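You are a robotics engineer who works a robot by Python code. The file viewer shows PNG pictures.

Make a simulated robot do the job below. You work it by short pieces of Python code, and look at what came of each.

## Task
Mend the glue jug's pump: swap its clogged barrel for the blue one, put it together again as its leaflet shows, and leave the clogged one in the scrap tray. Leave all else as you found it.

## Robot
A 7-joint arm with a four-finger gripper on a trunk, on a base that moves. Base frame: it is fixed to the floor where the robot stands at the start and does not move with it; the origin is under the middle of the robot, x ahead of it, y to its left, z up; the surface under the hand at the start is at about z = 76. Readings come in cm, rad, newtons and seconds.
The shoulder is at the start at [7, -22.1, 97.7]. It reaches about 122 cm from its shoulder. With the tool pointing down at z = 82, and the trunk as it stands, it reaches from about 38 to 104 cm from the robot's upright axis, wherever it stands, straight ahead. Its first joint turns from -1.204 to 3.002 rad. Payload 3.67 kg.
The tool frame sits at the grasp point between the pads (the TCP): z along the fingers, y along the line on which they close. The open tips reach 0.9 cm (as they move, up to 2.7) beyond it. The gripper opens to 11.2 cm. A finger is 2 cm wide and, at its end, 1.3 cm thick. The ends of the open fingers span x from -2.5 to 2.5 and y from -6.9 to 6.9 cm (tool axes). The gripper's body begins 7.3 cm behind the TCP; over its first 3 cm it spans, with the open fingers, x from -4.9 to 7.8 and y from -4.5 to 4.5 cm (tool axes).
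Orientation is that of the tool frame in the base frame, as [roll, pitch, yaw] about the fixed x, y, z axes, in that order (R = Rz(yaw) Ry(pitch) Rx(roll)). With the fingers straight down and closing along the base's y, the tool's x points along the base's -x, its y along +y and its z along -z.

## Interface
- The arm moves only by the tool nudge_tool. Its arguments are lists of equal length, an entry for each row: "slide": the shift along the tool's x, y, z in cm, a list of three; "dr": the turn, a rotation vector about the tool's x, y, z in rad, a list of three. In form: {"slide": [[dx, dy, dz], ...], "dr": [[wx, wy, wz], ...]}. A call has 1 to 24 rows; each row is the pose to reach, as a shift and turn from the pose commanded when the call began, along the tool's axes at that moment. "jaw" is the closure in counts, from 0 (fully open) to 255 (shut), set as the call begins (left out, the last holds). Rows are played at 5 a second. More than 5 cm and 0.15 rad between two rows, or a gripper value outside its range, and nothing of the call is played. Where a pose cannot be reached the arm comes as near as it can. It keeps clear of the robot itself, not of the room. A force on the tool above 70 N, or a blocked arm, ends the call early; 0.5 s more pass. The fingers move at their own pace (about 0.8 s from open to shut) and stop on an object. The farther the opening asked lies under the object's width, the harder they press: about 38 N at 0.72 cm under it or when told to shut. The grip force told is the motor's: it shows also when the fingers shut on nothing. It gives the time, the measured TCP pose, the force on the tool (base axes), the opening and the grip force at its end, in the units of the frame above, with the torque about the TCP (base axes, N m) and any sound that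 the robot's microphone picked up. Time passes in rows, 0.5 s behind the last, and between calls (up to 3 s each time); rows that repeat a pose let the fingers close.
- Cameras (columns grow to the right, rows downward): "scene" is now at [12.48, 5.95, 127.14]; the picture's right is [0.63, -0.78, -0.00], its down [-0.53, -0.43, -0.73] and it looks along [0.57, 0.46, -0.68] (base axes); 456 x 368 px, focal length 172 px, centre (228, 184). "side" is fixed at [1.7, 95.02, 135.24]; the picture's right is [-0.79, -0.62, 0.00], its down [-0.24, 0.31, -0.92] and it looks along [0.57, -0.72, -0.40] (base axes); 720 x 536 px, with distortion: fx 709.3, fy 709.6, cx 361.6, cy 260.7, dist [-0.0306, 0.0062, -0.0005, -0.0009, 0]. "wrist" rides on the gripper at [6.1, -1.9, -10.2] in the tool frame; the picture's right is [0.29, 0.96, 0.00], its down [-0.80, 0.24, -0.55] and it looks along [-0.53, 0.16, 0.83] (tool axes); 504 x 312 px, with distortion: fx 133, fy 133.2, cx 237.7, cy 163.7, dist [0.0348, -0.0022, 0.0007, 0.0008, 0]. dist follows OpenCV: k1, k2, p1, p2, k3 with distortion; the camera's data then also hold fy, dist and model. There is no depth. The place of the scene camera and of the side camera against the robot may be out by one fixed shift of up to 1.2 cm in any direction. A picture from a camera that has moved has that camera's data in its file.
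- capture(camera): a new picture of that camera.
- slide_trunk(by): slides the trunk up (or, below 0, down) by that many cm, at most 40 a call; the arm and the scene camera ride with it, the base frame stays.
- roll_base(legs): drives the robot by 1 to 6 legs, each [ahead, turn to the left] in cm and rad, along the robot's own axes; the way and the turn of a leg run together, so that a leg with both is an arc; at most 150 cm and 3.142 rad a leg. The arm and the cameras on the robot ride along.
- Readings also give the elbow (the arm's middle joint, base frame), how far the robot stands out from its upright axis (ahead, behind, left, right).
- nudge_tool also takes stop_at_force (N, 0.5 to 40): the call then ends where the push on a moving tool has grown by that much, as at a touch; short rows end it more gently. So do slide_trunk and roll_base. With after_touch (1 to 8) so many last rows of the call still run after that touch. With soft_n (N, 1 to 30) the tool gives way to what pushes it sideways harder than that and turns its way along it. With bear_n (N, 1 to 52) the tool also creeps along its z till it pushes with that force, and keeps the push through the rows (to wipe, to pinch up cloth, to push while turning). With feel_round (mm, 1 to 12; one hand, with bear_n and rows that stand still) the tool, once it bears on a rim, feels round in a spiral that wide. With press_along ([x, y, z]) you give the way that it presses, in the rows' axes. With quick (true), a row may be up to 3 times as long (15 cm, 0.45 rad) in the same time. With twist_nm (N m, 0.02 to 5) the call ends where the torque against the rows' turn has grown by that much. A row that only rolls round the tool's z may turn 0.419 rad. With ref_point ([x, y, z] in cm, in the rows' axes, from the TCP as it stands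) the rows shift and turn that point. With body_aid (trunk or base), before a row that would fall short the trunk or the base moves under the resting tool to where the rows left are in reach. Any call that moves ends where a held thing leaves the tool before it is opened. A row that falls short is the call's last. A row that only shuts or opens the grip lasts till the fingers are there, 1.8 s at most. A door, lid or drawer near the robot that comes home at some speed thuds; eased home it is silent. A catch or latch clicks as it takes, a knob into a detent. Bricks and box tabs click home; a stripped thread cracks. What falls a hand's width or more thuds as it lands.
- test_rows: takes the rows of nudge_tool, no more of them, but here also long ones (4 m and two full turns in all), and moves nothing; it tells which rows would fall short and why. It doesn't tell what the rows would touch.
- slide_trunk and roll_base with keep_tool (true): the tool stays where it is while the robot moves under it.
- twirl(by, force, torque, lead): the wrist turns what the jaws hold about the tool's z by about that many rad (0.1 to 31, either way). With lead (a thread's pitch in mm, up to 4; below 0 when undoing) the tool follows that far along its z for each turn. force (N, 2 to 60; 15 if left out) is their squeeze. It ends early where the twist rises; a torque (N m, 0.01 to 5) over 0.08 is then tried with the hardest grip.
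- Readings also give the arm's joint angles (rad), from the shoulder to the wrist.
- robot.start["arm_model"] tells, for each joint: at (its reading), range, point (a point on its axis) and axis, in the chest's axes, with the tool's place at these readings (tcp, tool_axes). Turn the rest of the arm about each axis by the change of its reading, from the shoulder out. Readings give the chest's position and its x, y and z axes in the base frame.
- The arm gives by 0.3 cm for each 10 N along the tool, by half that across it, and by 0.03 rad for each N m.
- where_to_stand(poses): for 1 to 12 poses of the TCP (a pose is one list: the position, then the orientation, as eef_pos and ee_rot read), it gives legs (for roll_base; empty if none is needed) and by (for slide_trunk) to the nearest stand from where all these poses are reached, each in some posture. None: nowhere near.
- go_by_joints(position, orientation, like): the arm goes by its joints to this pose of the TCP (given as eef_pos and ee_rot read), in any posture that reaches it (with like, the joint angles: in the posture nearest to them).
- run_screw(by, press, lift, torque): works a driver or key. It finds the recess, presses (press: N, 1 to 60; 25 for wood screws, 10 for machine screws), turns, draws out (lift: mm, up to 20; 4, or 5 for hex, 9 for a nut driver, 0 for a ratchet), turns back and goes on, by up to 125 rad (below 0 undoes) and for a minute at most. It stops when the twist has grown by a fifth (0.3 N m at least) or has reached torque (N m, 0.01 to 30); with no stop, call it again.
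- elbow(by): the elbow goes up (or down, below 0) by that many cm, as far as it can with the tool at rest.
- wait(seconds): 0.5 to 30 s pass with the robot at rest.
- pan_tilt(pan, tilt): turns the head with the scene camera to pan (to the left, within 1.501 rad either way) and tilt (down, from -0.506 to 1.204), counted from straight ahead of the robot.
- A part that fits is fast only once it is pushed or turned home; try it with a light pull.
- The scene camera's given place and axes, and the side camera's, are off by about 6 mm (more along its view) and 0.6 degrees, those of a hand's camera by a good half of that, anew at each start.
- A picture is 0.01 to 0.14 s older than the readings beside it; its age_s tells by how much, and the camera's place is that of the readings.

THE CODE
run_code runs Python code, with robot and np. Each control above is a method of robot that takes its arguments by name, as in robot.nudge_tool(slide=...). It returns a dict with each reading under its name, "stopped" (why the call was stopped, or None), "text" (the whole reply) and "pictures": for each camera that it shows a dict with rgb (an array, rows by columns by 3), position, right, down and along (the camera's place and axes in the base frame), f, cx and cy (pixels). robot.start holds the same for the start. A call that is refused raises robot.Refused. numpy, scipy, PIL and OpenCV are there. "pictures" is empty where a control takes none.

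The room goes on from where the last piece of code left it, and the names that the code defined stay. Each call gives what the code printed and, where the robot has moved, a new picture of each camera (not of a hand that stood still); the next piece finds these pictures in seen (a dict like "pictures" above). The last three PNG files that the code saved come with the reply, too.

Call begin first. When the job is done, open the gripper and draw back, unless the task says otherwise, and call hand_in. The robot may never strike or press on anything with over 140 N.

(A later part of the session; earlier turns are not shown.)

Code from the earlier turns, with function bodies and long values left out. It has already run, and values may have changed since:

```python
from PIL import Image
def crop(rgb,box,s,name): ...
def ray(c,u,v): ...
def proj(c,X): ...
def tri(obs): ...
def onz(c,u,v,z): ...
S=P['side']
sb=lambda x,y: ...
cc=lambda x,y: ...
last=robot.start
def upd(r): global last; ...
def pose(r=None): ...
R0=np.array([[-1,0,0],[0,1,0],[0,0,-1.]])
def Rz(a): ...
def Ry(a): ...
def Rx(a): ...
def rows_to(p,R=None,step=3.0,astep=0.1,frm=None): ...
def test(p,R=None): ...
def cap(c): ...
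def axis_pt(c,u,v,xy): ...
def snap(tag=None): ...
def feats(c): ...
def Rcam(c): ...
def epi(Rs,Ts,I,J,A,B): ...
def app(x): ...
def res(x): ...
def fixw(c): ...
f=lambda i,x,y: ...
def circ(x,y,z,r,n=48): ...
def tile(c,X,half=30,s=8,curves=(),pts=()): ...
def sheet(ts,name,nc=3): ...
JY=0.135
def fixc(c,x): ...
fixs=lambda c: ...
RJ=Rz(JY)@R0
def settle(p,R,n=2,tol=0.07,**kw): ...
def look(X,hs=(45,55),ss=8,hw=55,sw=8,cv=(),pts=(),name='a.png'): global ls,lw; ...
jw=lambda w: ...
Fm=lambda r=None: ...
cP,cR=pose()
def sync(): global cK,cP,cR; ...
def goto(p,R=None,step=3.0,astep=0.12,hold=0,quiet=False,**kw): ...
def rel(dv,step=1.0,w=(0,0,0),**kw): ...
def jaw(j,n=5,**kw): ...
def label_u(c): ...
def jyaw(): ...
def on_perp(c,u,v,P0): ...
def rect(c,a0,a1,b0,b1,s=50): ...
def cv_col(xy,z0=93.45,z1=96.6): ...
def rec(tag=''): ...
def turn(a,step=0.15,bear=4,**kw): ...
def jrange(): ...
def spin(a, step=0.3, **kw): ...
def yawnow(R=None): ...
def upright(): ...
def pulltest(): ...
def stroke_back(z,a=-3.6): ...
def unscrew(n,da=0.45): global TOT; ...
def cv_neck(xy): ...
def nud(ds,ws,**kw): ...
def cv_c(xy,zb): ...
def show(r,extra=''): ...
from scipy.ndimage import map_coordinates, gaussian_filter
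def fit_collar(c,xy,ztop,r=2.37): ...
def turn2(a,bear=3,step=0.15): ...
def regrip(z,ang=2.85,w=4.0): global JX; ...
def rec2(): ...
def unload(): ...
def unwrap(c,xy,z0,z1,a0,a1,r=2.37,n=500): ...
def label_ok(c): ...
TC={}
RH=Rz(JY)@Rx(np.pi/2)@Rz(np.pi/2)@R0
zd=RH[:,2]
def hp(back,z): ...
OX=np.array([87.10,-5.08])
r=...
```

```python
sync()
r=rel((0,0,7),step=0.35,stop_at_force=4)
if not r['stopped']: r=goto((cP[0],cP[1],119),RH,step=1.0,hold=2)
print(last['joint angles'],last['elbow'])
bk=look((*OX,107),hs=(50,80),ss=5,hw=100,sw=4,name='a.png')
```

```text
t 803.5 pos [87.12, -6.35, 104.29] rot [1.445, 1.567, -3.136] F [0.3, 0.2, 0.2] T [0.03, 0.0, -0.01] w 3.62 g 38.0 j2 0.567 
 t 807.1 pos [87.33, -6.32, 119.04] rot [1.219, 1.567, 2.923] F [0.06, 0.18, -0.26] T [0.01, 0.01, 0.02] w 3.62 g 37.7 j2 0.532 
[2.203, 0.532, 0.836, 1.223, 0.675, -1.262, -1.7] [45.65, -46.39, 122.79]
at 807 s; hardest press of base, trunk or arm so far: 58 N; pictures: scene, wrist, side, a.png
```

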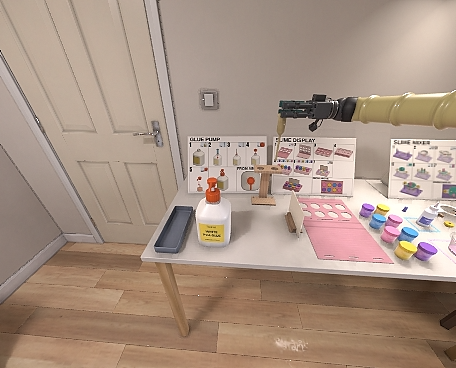

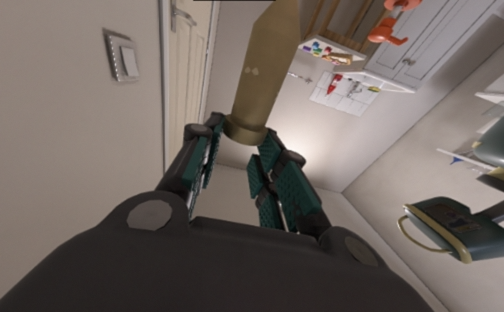

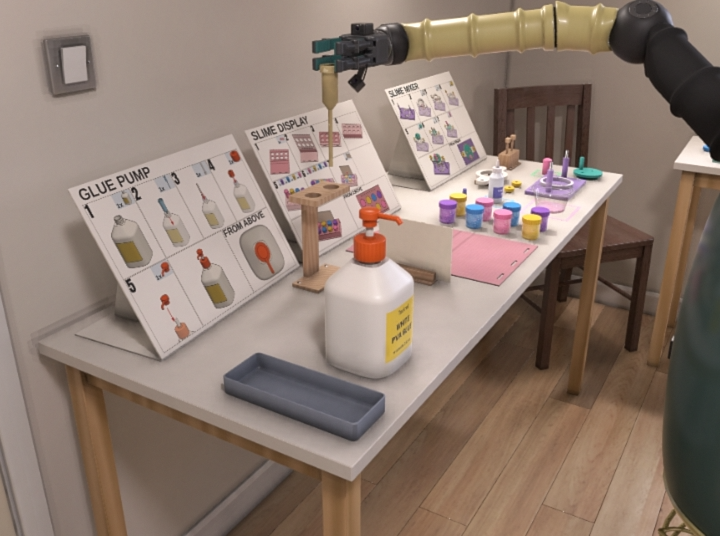

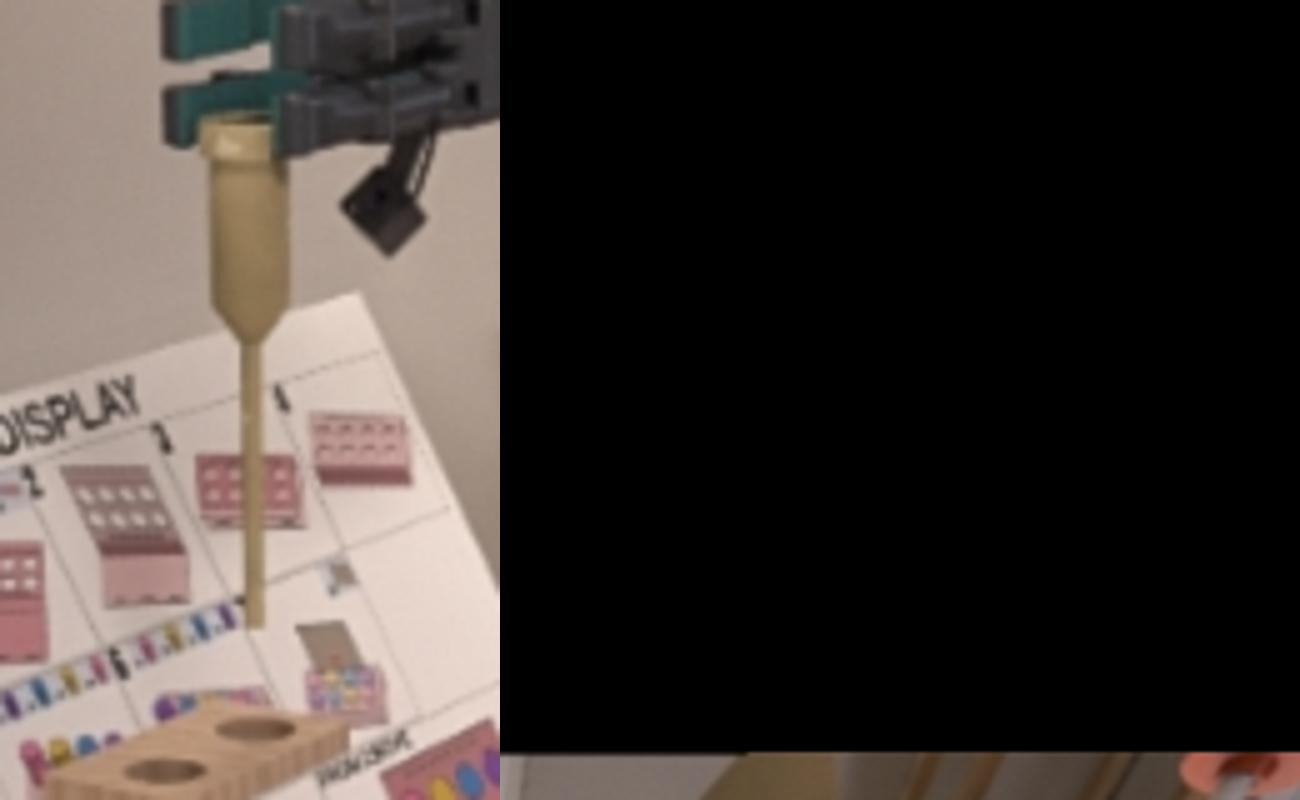

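```python
for t,xy in ((1.2,(84,-7)),(0.8,(80,-8)),(0.4,(75,-9)),(0.0,(70,-10))):
    r=goto((*xy,120),Rz(JY)@Rx(t)@Rz(np.pi/2)@R0,astep=0.06,step=1.0,quiet=True); print(round(t,2),r['joint angles'],r['elbow'],r['width'],r['stopped'])
    if r['stopped']: break
    if r['elbow'][2]>132:
        r=upd(robot.elbow(by=-7)); print('  elbow',r['joint angles'],r['elbow'])
bk=look(pose()[0]+np.array([0,-10,-3]),hs=(80,60),ss=5,hw=100,sw=3,name='a.png')
```

```text
1.2 [2.395, 0.464, 0.665, 1.246, 0.463, -1.295, -1.583] [41.21, -43.47, 130.7] 3.62 None
0.8 [2.566, 0.365, 0.524, 1.3, 0.236, -1.335, -1.48] [36.16, -39.03, 137.45] 3.62 None
  elbow [2.41, 0.529, 0.894, 1.3, -0.11, -1.321, -1.243] [39.76, -46.06, 130.69]
0.4 [2.588, 0.436, 0.768, 1.4, -0.312, -1.403, -1.155] [34.35, -41.52, 137.02] 3.62 None
  elbow [2.4, 0.555, 1.121, 1.398, -0.585, -1.499, -0.955] [39.38, -46.62, 130.46]
0.0 [2.539, 0.473, 1.026, 1.51, -0.756, -1.644, -0.881] [35.56, -43.05, 136.03] 3.62 None
  elbow [2.346, 0.545, 1.333, 1.51, -0.934, -1.794, -0.747] [40.76, -45.75, 129.75]
at 819 s; hardest press of base, trunk or arm so far: 58 N; pictures: scene, wrist, side, a.png
```

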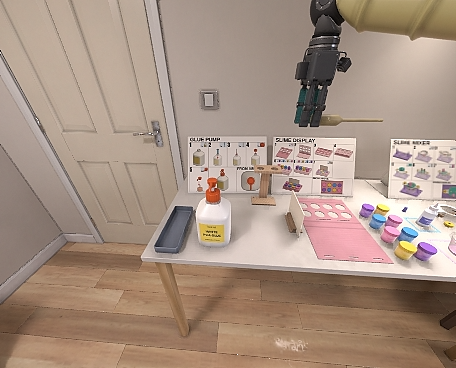

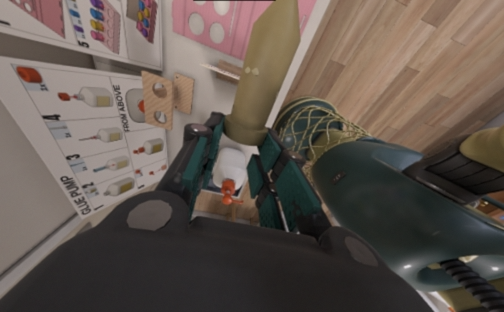

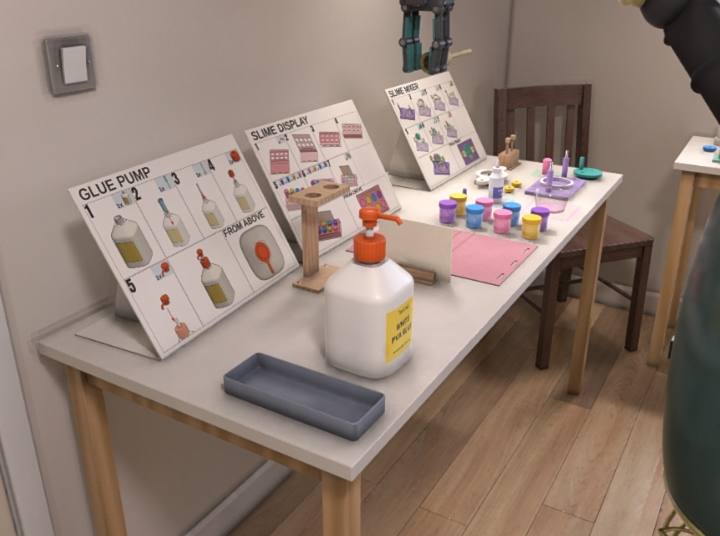

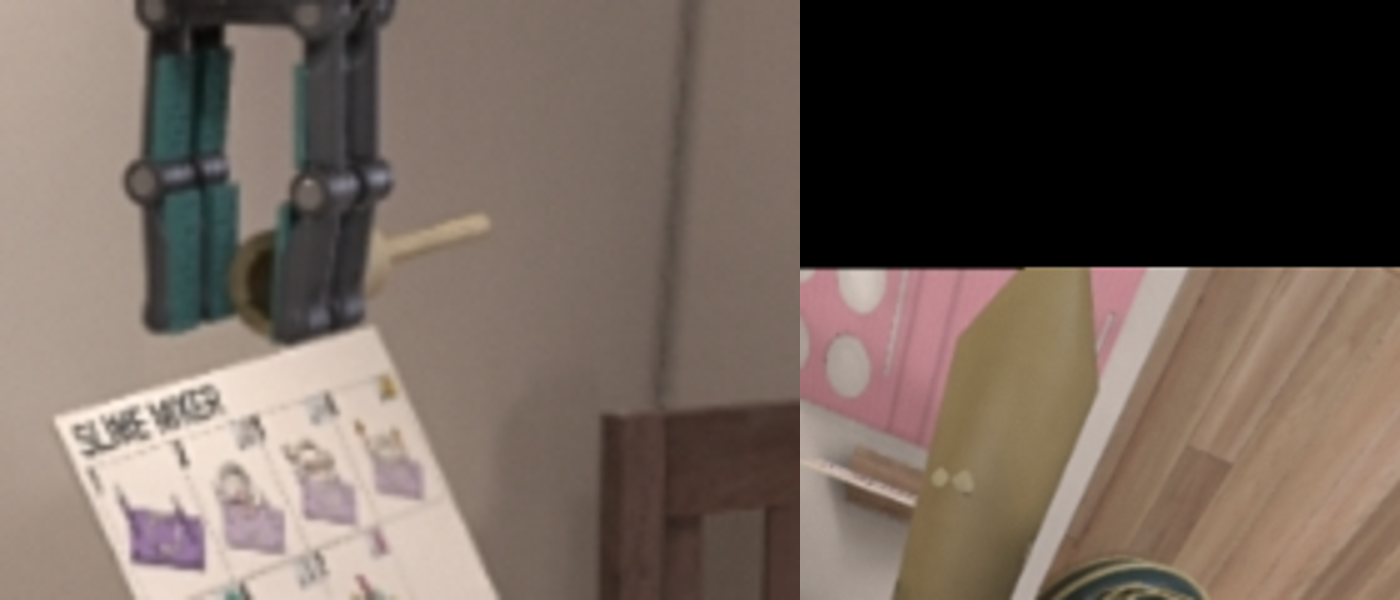

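```python
goto((64,-10,113),Rz(2.1)@RJ,astep=0.06,step=1.0); print(last['joint angles'],last['elbow'])
r=upd(robot.roll_base(legs=[[0,0.62]])); show(r); print(r['robot x, y, heading'],r['elbow']); sync()
TY=0.132; RT=Rz(TY+np.pi)@R0; ta=np.array([np.cos(TY),np.sin(TY)]); TW=np.array([50.2,30.63])
goto((*TW,108),RT,astep=0.06,step=1.0,hold=1); print(last['joint angles'],last['elbow'])
upd(robot.pan_tilt(pan=-0.05,tilt=0.8))
```

```text
t 821.8 pos [63.93, -10.01, 113.06] rot [-3.14, -0.006, -0.907] F [-0.8, 0.1, 0.8] T [0.0, 0.02, 0.02] w 3.62 g 38.1 j2 0.651 
[2.283, 0.651, 1.401, 1.763, -0.972, -1.731, -1.122] [40.51, -50.52, 125.36]
 t 824.0 pos [57.99, 28.91, 112.99] rot [-3.138, -0.002, -0.281] F [-0.3, -0.5, 0.3] T [-0.01, 0.03, 0.0] w 3.62 g 37.9 j2 0.656 
[0.03, -0.14, 0.622] [62.6, -17.93, 125.19]
 t 826.6 pos [50.12, 30.84, 107.93] rot [3.139, -0.001, 0.138] F [-1.0, 0.6, -0.1] T [0.02, 0.03, 0.01] w 3.62 g 37.9 j2 0.611 
[2.206, 0.611, 1.48, 1.913, -0.988, -1.662, -1.356] [63.65, -14.81, 123.93]
at 828 s; hardest press of base, trunk or arm so far: 58 N; pictures: scene, wrist, side
```

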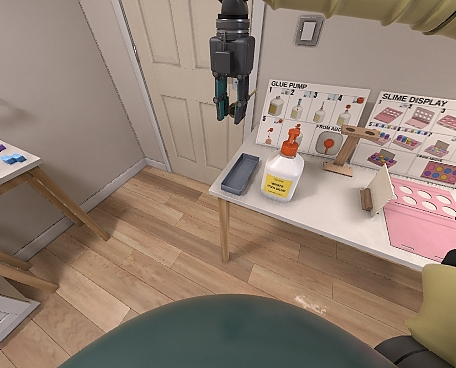

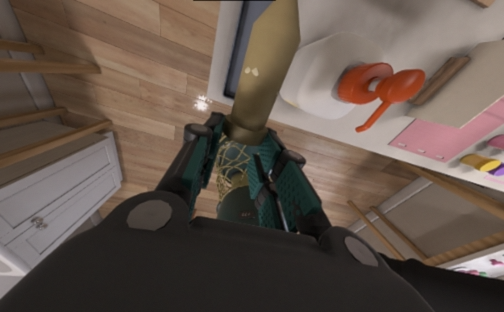

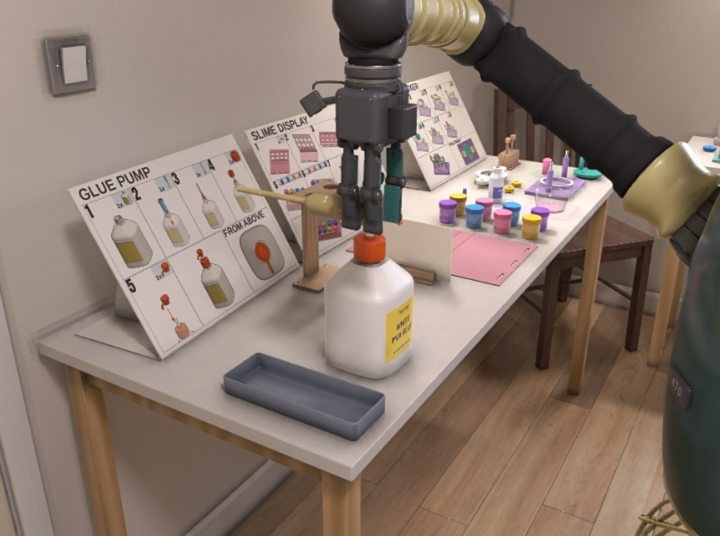

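```python
def clearance():
    p,R=pose(); wr=p-R[:,2]*22.2; e=np.array(last['elbow']); out=[]
    for q in ([61.6,16.1,101.1],[56.5,15.4,100.5]):
        t=np.clip((q-e)@(wr-e)/((wr-e)@(wr-e)),0,1); out.append(round(float(np.linalg.norm(e+t*(wr-e)-q)),1))
    return out
r=upd(robot.elbow(by=16)); print(r['joint angles'],r['elbow'],clearance())
for z in (100,92,86):
    r=goto((*TW,z),RT,step=1.0,hold=1,stop_at_force=5); print(r['joint angles'],r['elbow'],clearance())
    if r['stopped'] or min(clearance())<14: break
rim=np.array([TC[k] for k in ('farR','farL','nearL','nearR','farR')]); rim[:,2]=78.95
bk=look((56,31.4,81),hs=(110,80),ss=4,hw=80,sw=4,name='a.png',cv=[rim])
```

```text
[2.677, 0.445, 0.888, 1.913, -0.656, -1.314, -1.676] [49.14, -16.25, 139.75] [33.6, 32.9]
 t 833.6 pos [50.27, 30.56, 100.16] rot [3.138, 0.0, 0.135] F [0.4, -0.2, -0.1] T [-0.01, 0.02, 0.0] w 3.62 g 37.7 j2 0.435 
[2.625, 0.435, 0.836, 2.009, -0.726, -1.175, -1.632] [51.04, -14.68, 138.39] [27.3, 26.4]
 t 837.4 pos [50.21, 30.59, 92.03] rot [3.14, 0.002, 0.125] F [-0.4, -0.5, 0.5] T [0.02, 0.01, 0.0] w 3.62 g 37.8 j2 0.398 
[2.559, 0.398, 0.771, 2.079, -0.805, -1.025, -1.576] [52.62, -11.75, 137.03] [21.5, 20.2]
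 t 840.3 pos [50.14, 30.63, 86.1] rot [3.139, 0.0, 0.126] F [0.0, -0.8, -0.5] T [0.0, -0.01, -0.01] w 3.62 g 38.7 j2 0.367 
[2.494, 0.367, 0.73, 2.114, -0.883, -0.922, -1.524] [54.14, -8.64, 135.6] [17.8, 16.2]
at 840 s; hardest press of base, trunk or arm so far: 58 N; pictures: scene, wrist, side, a.png
```

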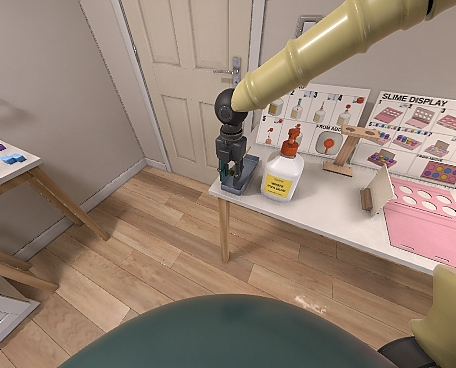

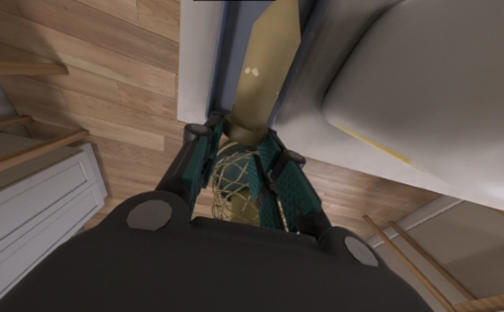

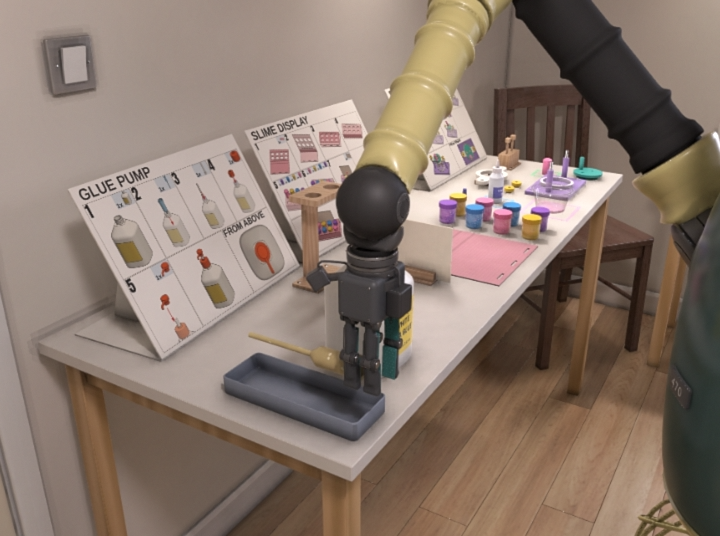

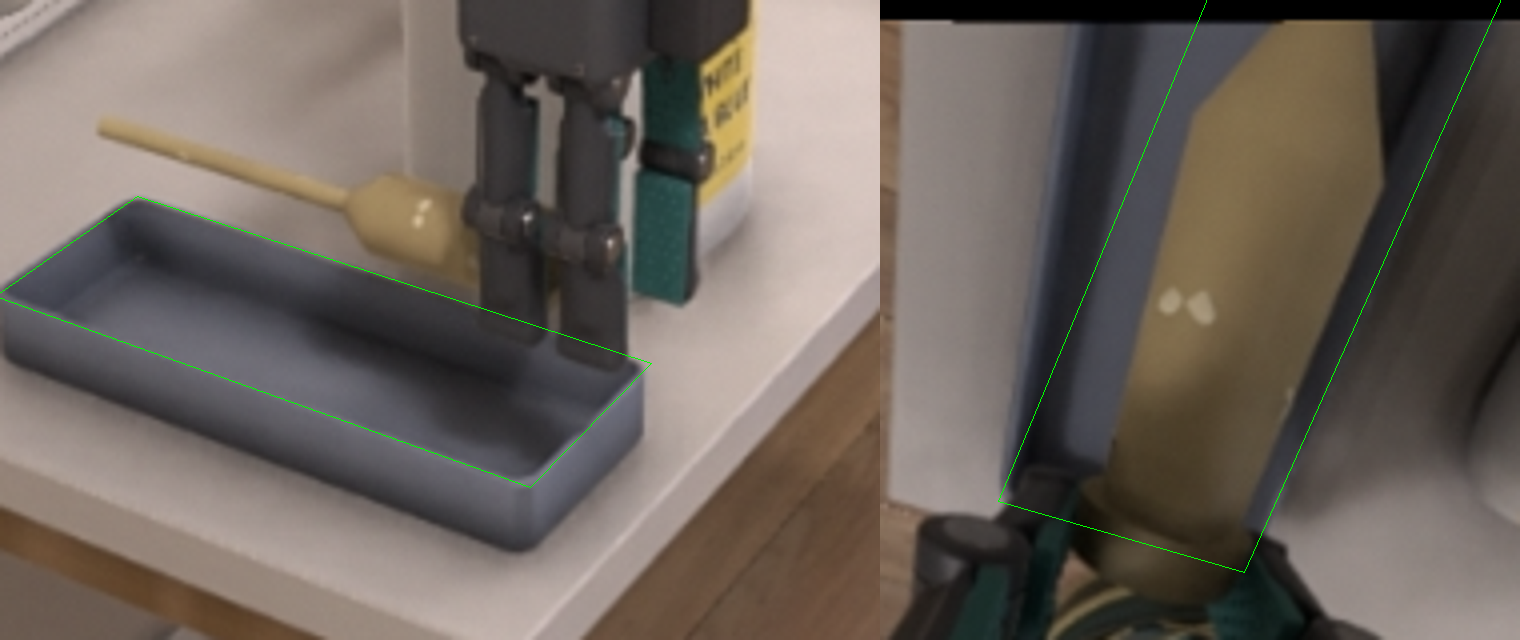

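```python
r=goto((*TW,82.1),RT,step=0.5,hold=2,stop_at_force=3); print(clearance())
p,R=pose()
def tl(pts): return p+np.array(pts)@R.T
cv=[rim,tl([[0.5,-3.1,-1],[0.5,-3.1,2.6],[2.5,-3.1,2.6],[2.5,-3.1,-1]]),tl([[-0.5,-3.1,-1],[-0.5,-3.1,2.6],[-2.5,-3.1,2.6],[-2.5,-3.1,-1]]),tl([[0,-4,3.15],[0,4,3.15]]),tl([[1.7,0,1.4],[20.35,0,1.4]])]
s=fixs(cap('side'))
a=tile(s,(51,31,80),(45,45),10,cv)[0]; b=tile(s,(67,33,80),(45,45),10,cv)[0]
Image.fromarray(np.hstack([b,a])).save('a.png')
```

```text
t 842.6 pos [50.13, 30.63, 81.92] rot [3.139, 0.0, 0.126] F [0.05, 0.35, -0.47] T [0.01, 0.02, 0.03] w 3.62 g 38.1 j2 0.335 
[15.6, 13.6]
at 843 s; hardest press of base, trunk or arm so far: 58 N; pictures: scene, wrist, side, a.png
```

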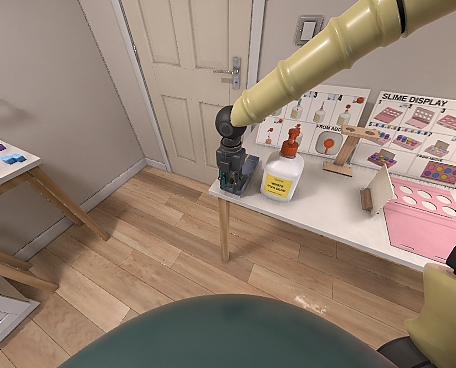

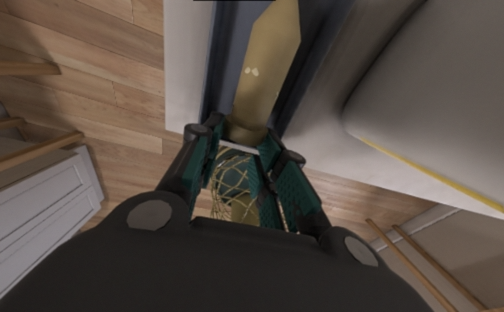

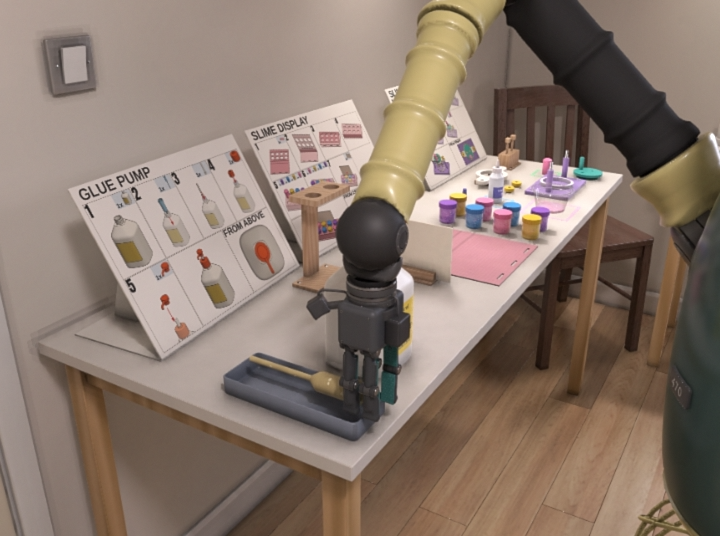

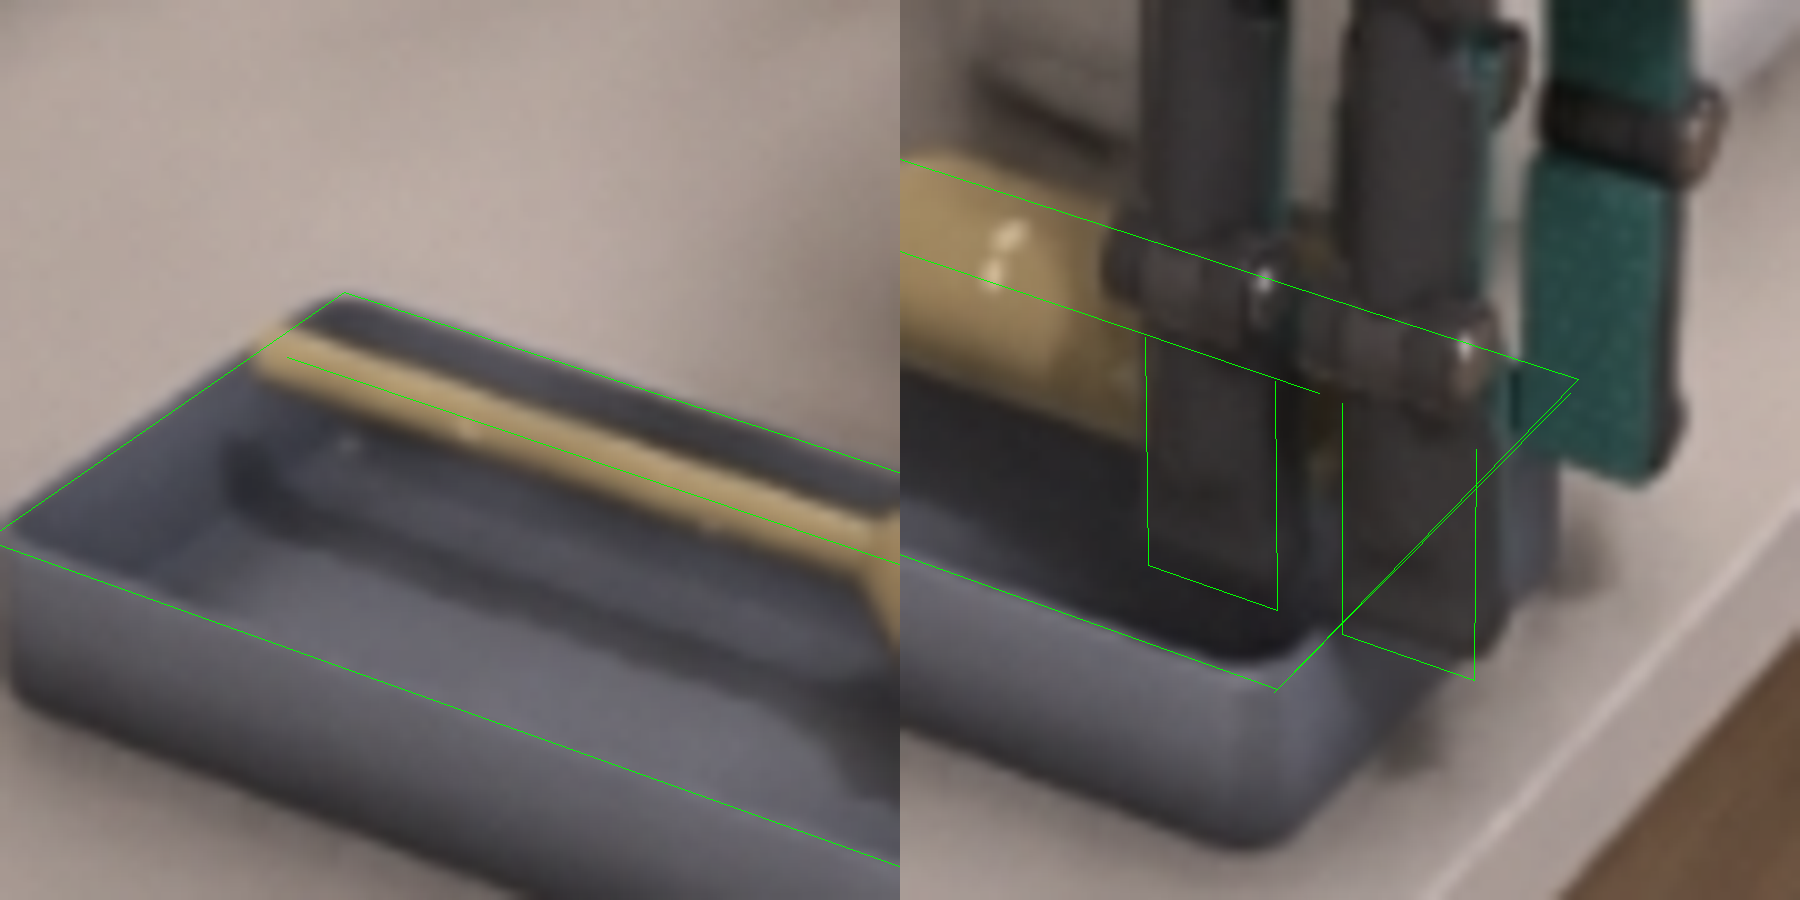

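```python
TW2=TW+0.03*ta
r=goto((*TW2,80.4),RT,step=0.1,stop_at_force=2.5)
if not r['stopped']: r=goto((*TW2,79.0),RT,step=0.08,stop_at_force=2.5)
print(clearance())
s=fixs(cap('side')); Image.fromarray(tile(s,(59,32,79),(100,60),7,[rim])[0]).save('a.png')
```

```text
t 846.3 pos [50.07, 30.75, 80.4] rot [3.14, 0.001, 0.135] F [-0.3, -0.2, -0.6] T [0.03, 0.06, 0.02] w 3.62 g 37.7 j2 0.323 
 t 849.5 pos [50.19, 30.7, 79.68] rot [3.14, -0.001, 0.135] F [-0.8, -0.5, 0.5] T [-0.01, 0.03, -0.01] w 3.62 g 37.7 j2 0.316 STOP stopped in row 13: the force on the tool changed by as much as was asked; the commanded pose now lies on the row's line, as far along as the tool got
[14.5, 12.3]
at 849 s; hardest press of base, trunk or arm so far: 58 N; pictures: scene, wrist, side, a.png
```

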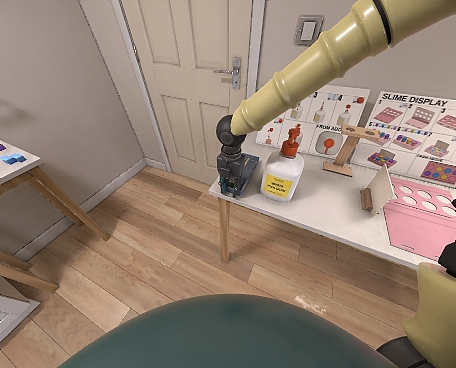

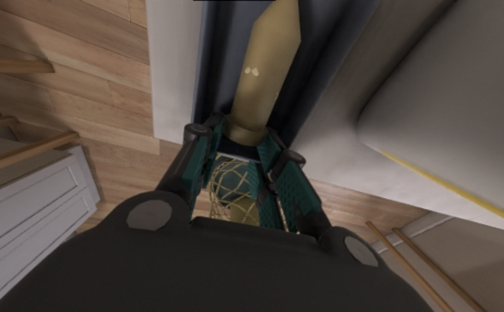

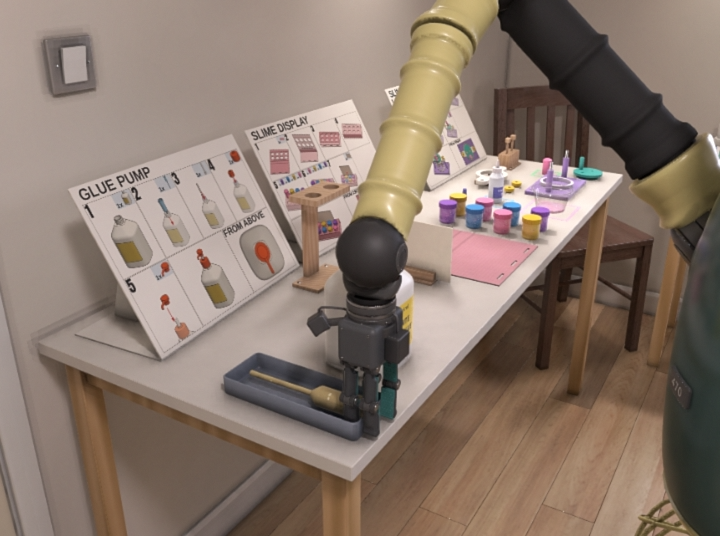

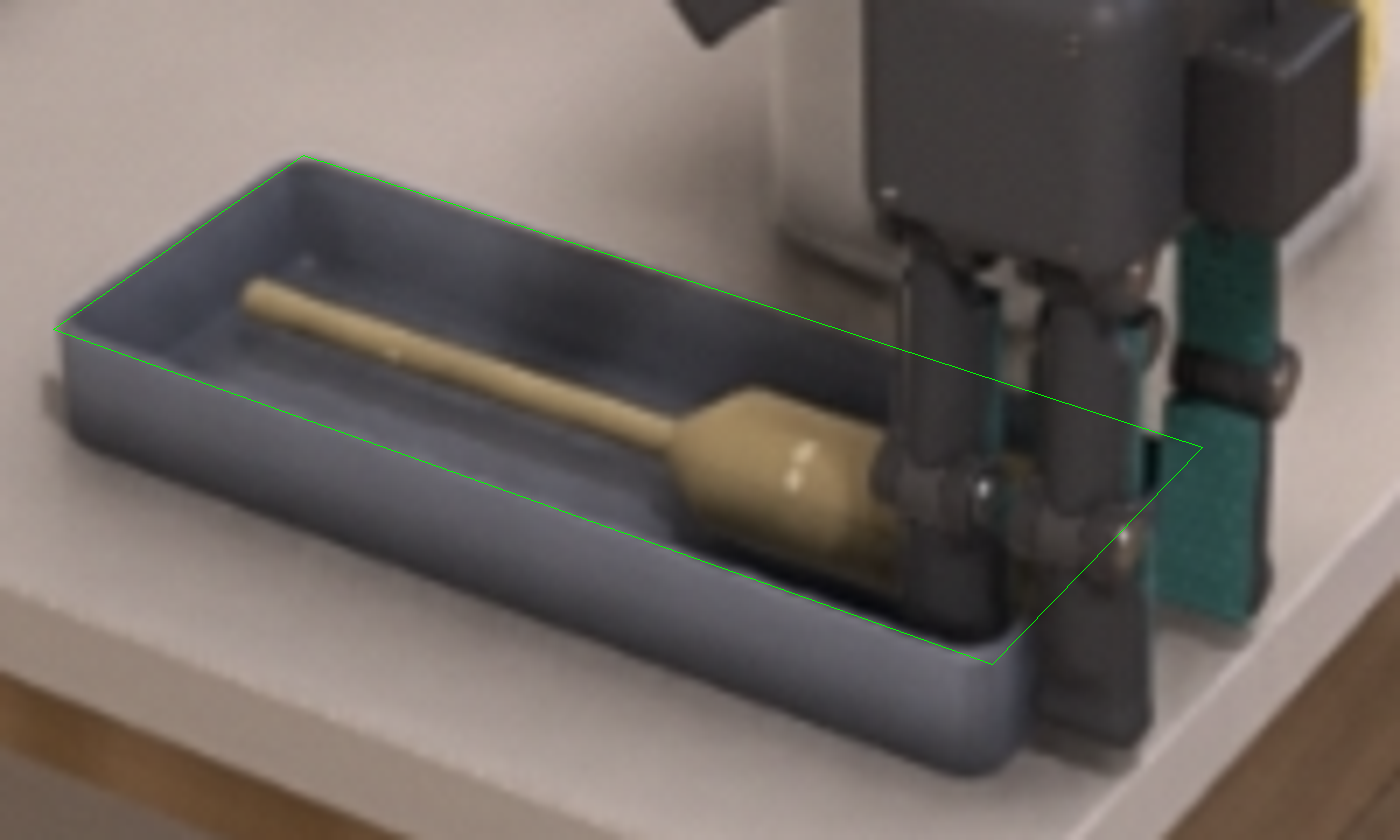

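```python
jaw(jw(4.25),4); sync()
r=rel((0,0,4),step=0.25,stop_at_force=3)
if not r['stopped']: goto((*TW,100),RT,step=1.5,hold=1,jaw=0)
s=fixs(cap('side')); Image.fromarray(tile(s,(59,32,79),(100,60),7,[rim])[0]).save('a.png')
```

```text
jaw t 850.6 pos [50.23, 30.77, 79.56] rot [3.14, 0.001, 0.135] F [-0.07, 0.25, 0.07] T [-0.01, 0.0, 0.03] w 4.22 g 0.2 j2 0.314 
 t 854.2 pos [50.19, 30.57, 83.56] rot [3.14, 0.001, 0.135] F [-0.3, -0.3, 0.1] T [-0.01, 0.0, 0.01] w 4.22 g 0.1 j2 0.346 
 t 857.0 pos [50.28, 30.5, 99.92] rot [-3.135, -0.003, 0.134] F [-0.2, 0.4, 0.1] T [0.01, -0.04, 0.02] w 11.18 g 0.1 j2 0.429
at 857 s; hardest press of base, trunk or arm so far: 58 N; pictures: scene, wrist, side, a.png
```

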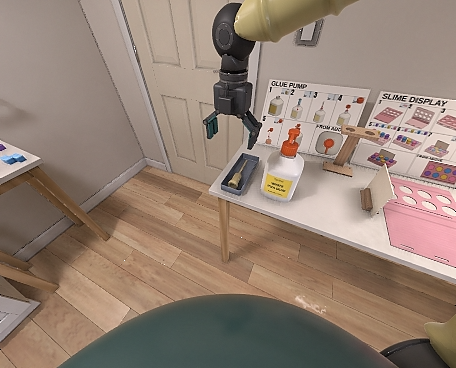

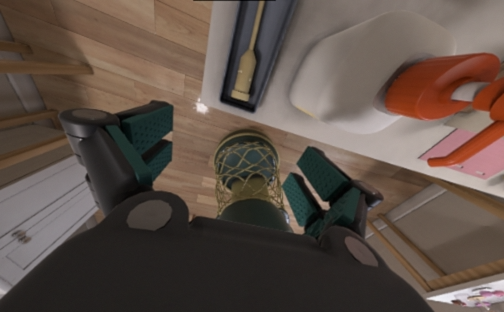

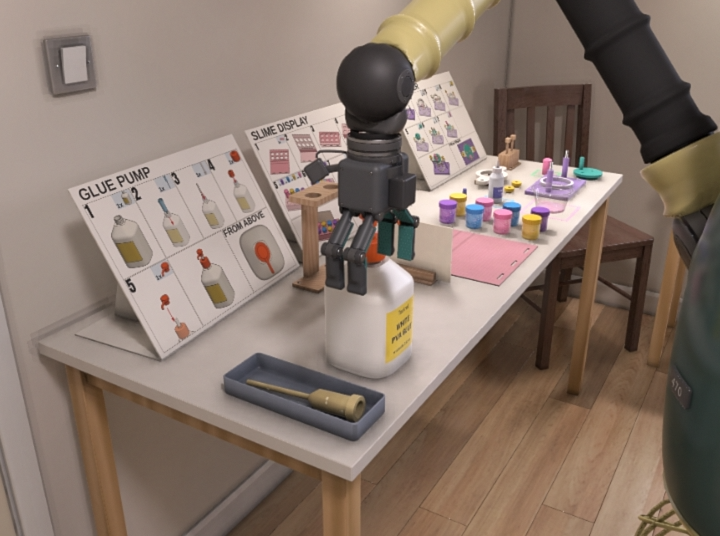

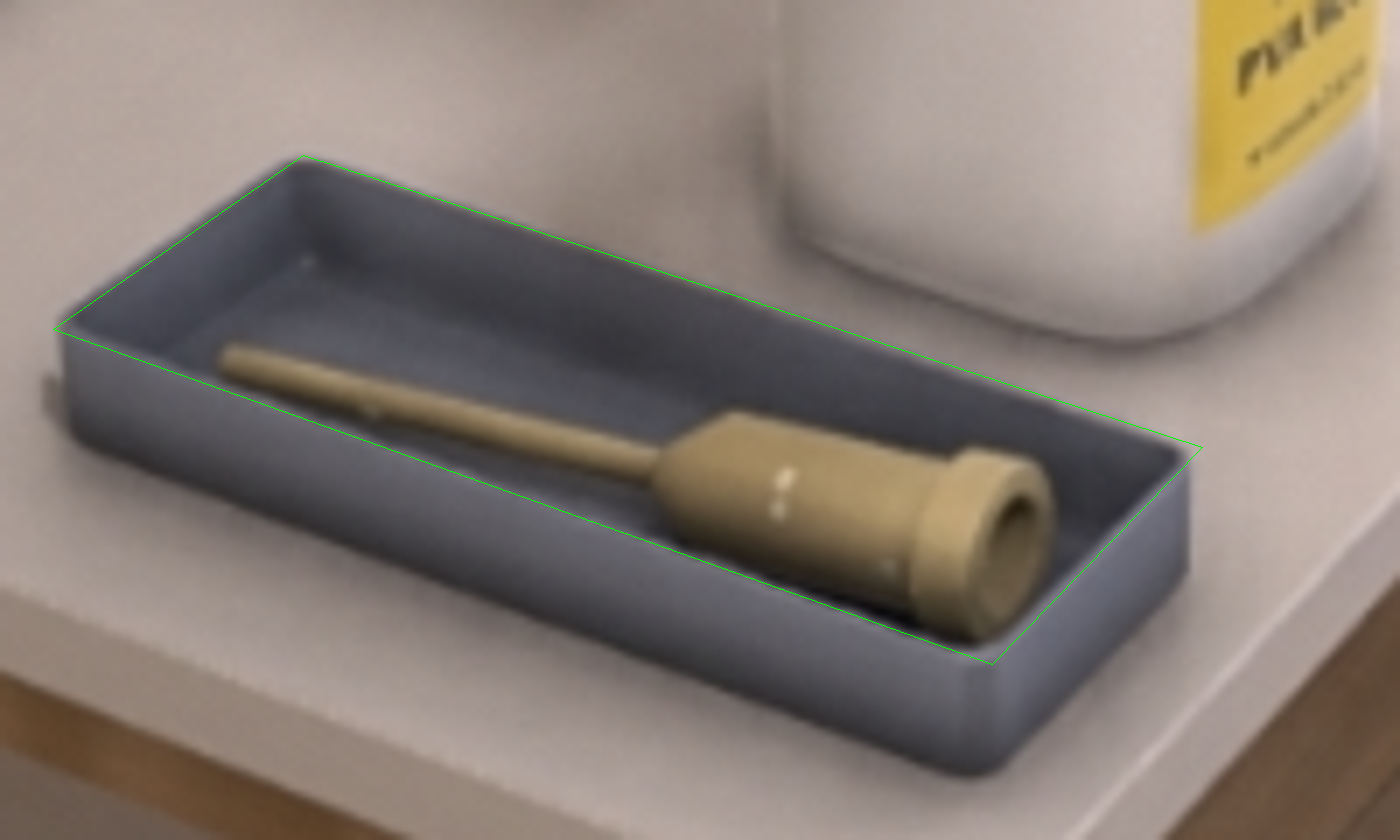

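```python
goto((*TW,120),RT,step=2.5,quiet=True)
r=upd(robot.roll_base(legs=[[0,-0.62]])); show(r); sync()
upd(robot.pan_tilt(pan=0.2,tilt=0.55)); upd(robot.wait(seconds=3))
s=cap('side'); d=np.abs(gaussian_filter(s['rgb'].astype(float)-S['rgb'].astype(float),(0.7,0.7,0))).max(2)
Image.fromarray(np.clip(d*4,0,255).astype(np.uint8)).resize((1080,804)).save('a.png')
Image.fromarray(np.hstack([S['rgb'][170:450,210:480],s['rgb'][170:450,210:480]])).resize((1620,840),Image.BICUBIC).save('b.png')
print('jug yaw',jyaw())
```

```text
t 861.3 pos [58.65, -4.17, 120.03] rot [-3.137, -0.001, -0.49] F [0.2, -0.2, -0.6] T [0.0, -0.01, 0.02] w 11.18 g 0.0 j2 0.428 
jug yaw 0.007249988025499103
at 866 s; hardest press of base, trunk or arm so far: 58 N; pictures: scene, wrist, side, a.png, b.png
```

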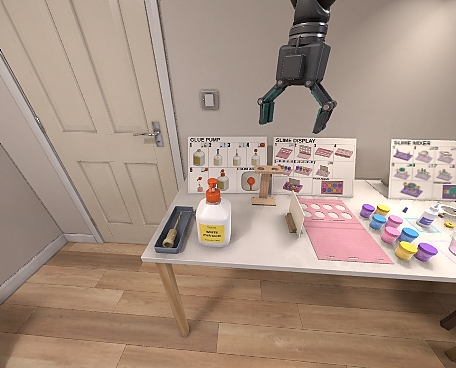

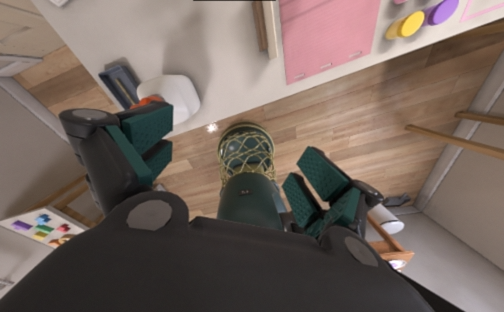

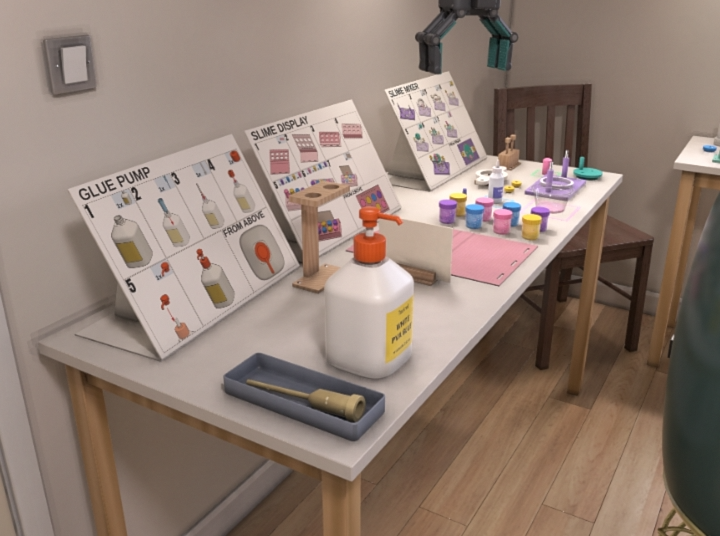

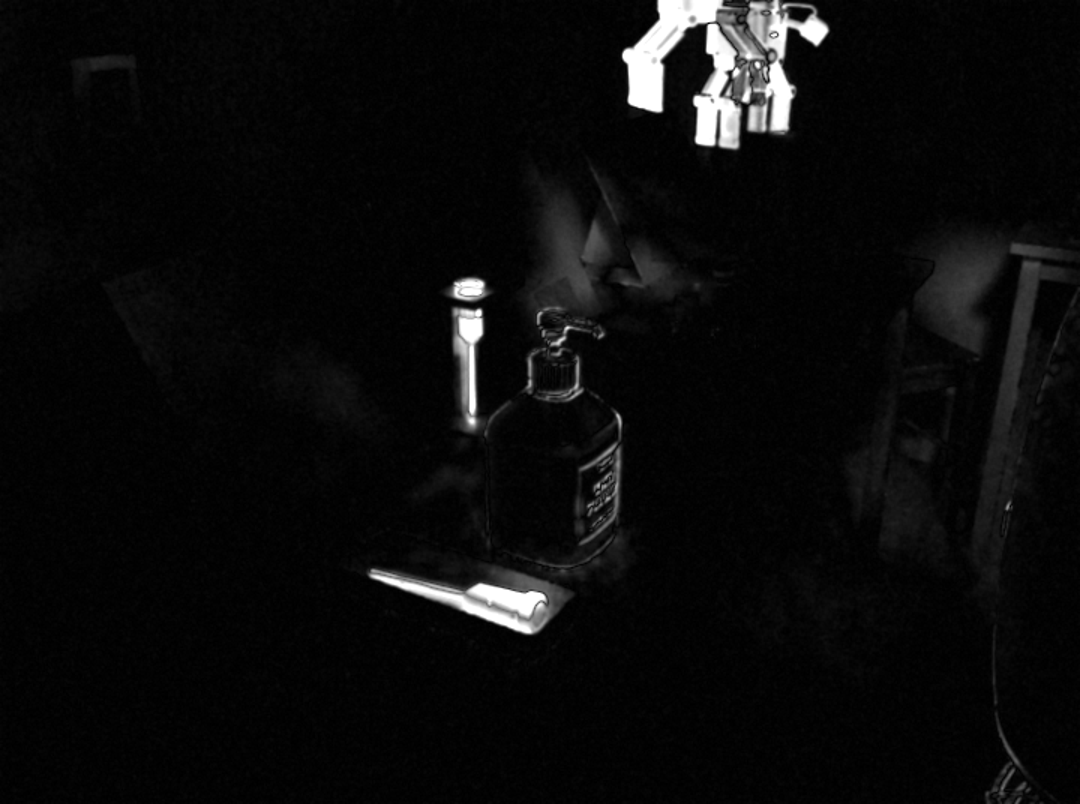

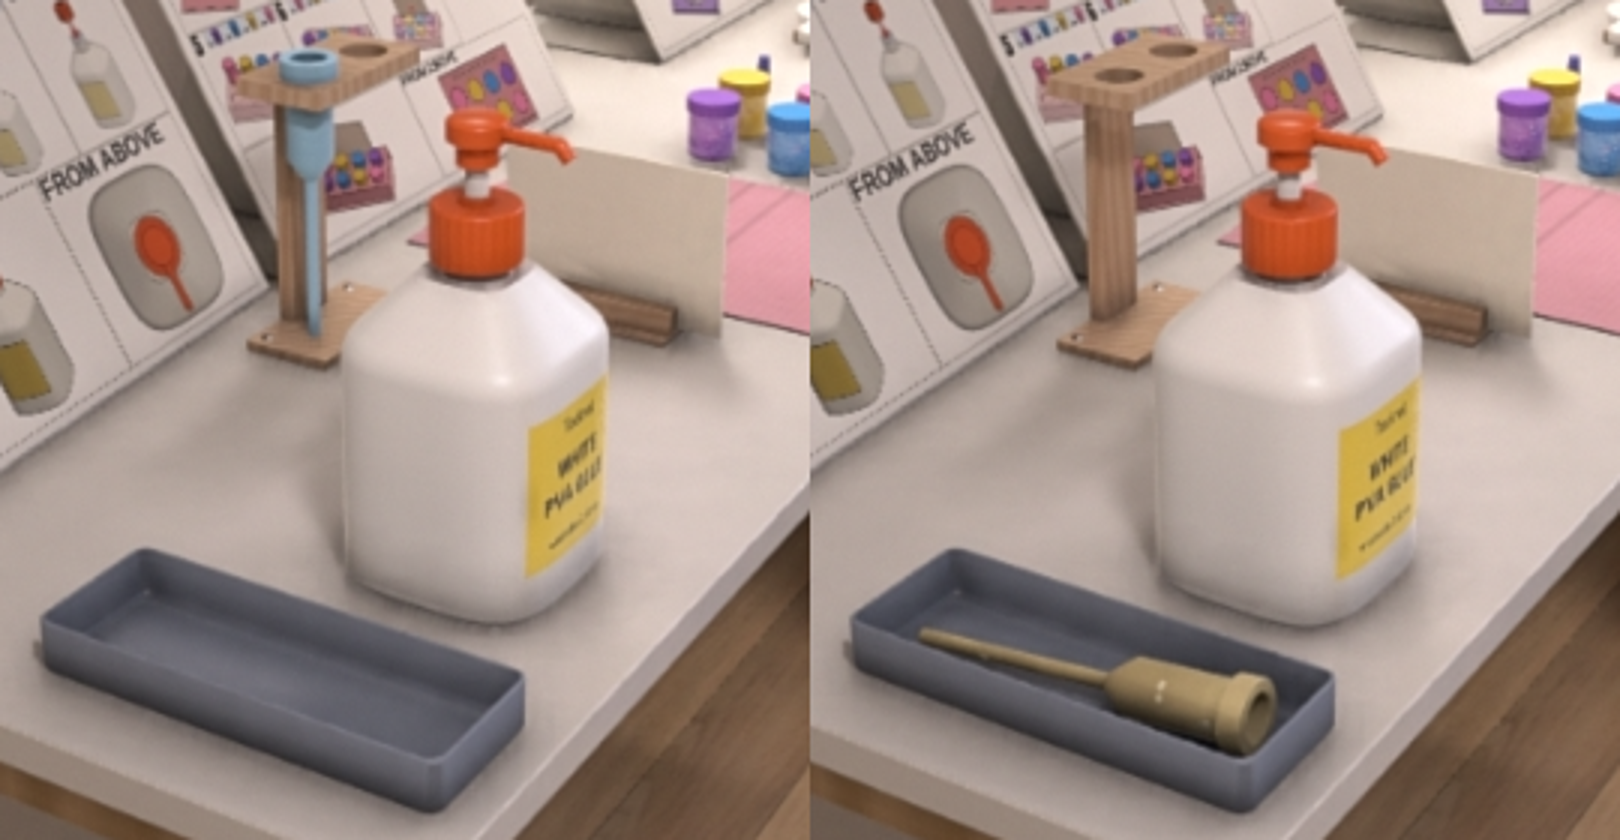

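Request:
hand_in()

```text
Handed in.
```

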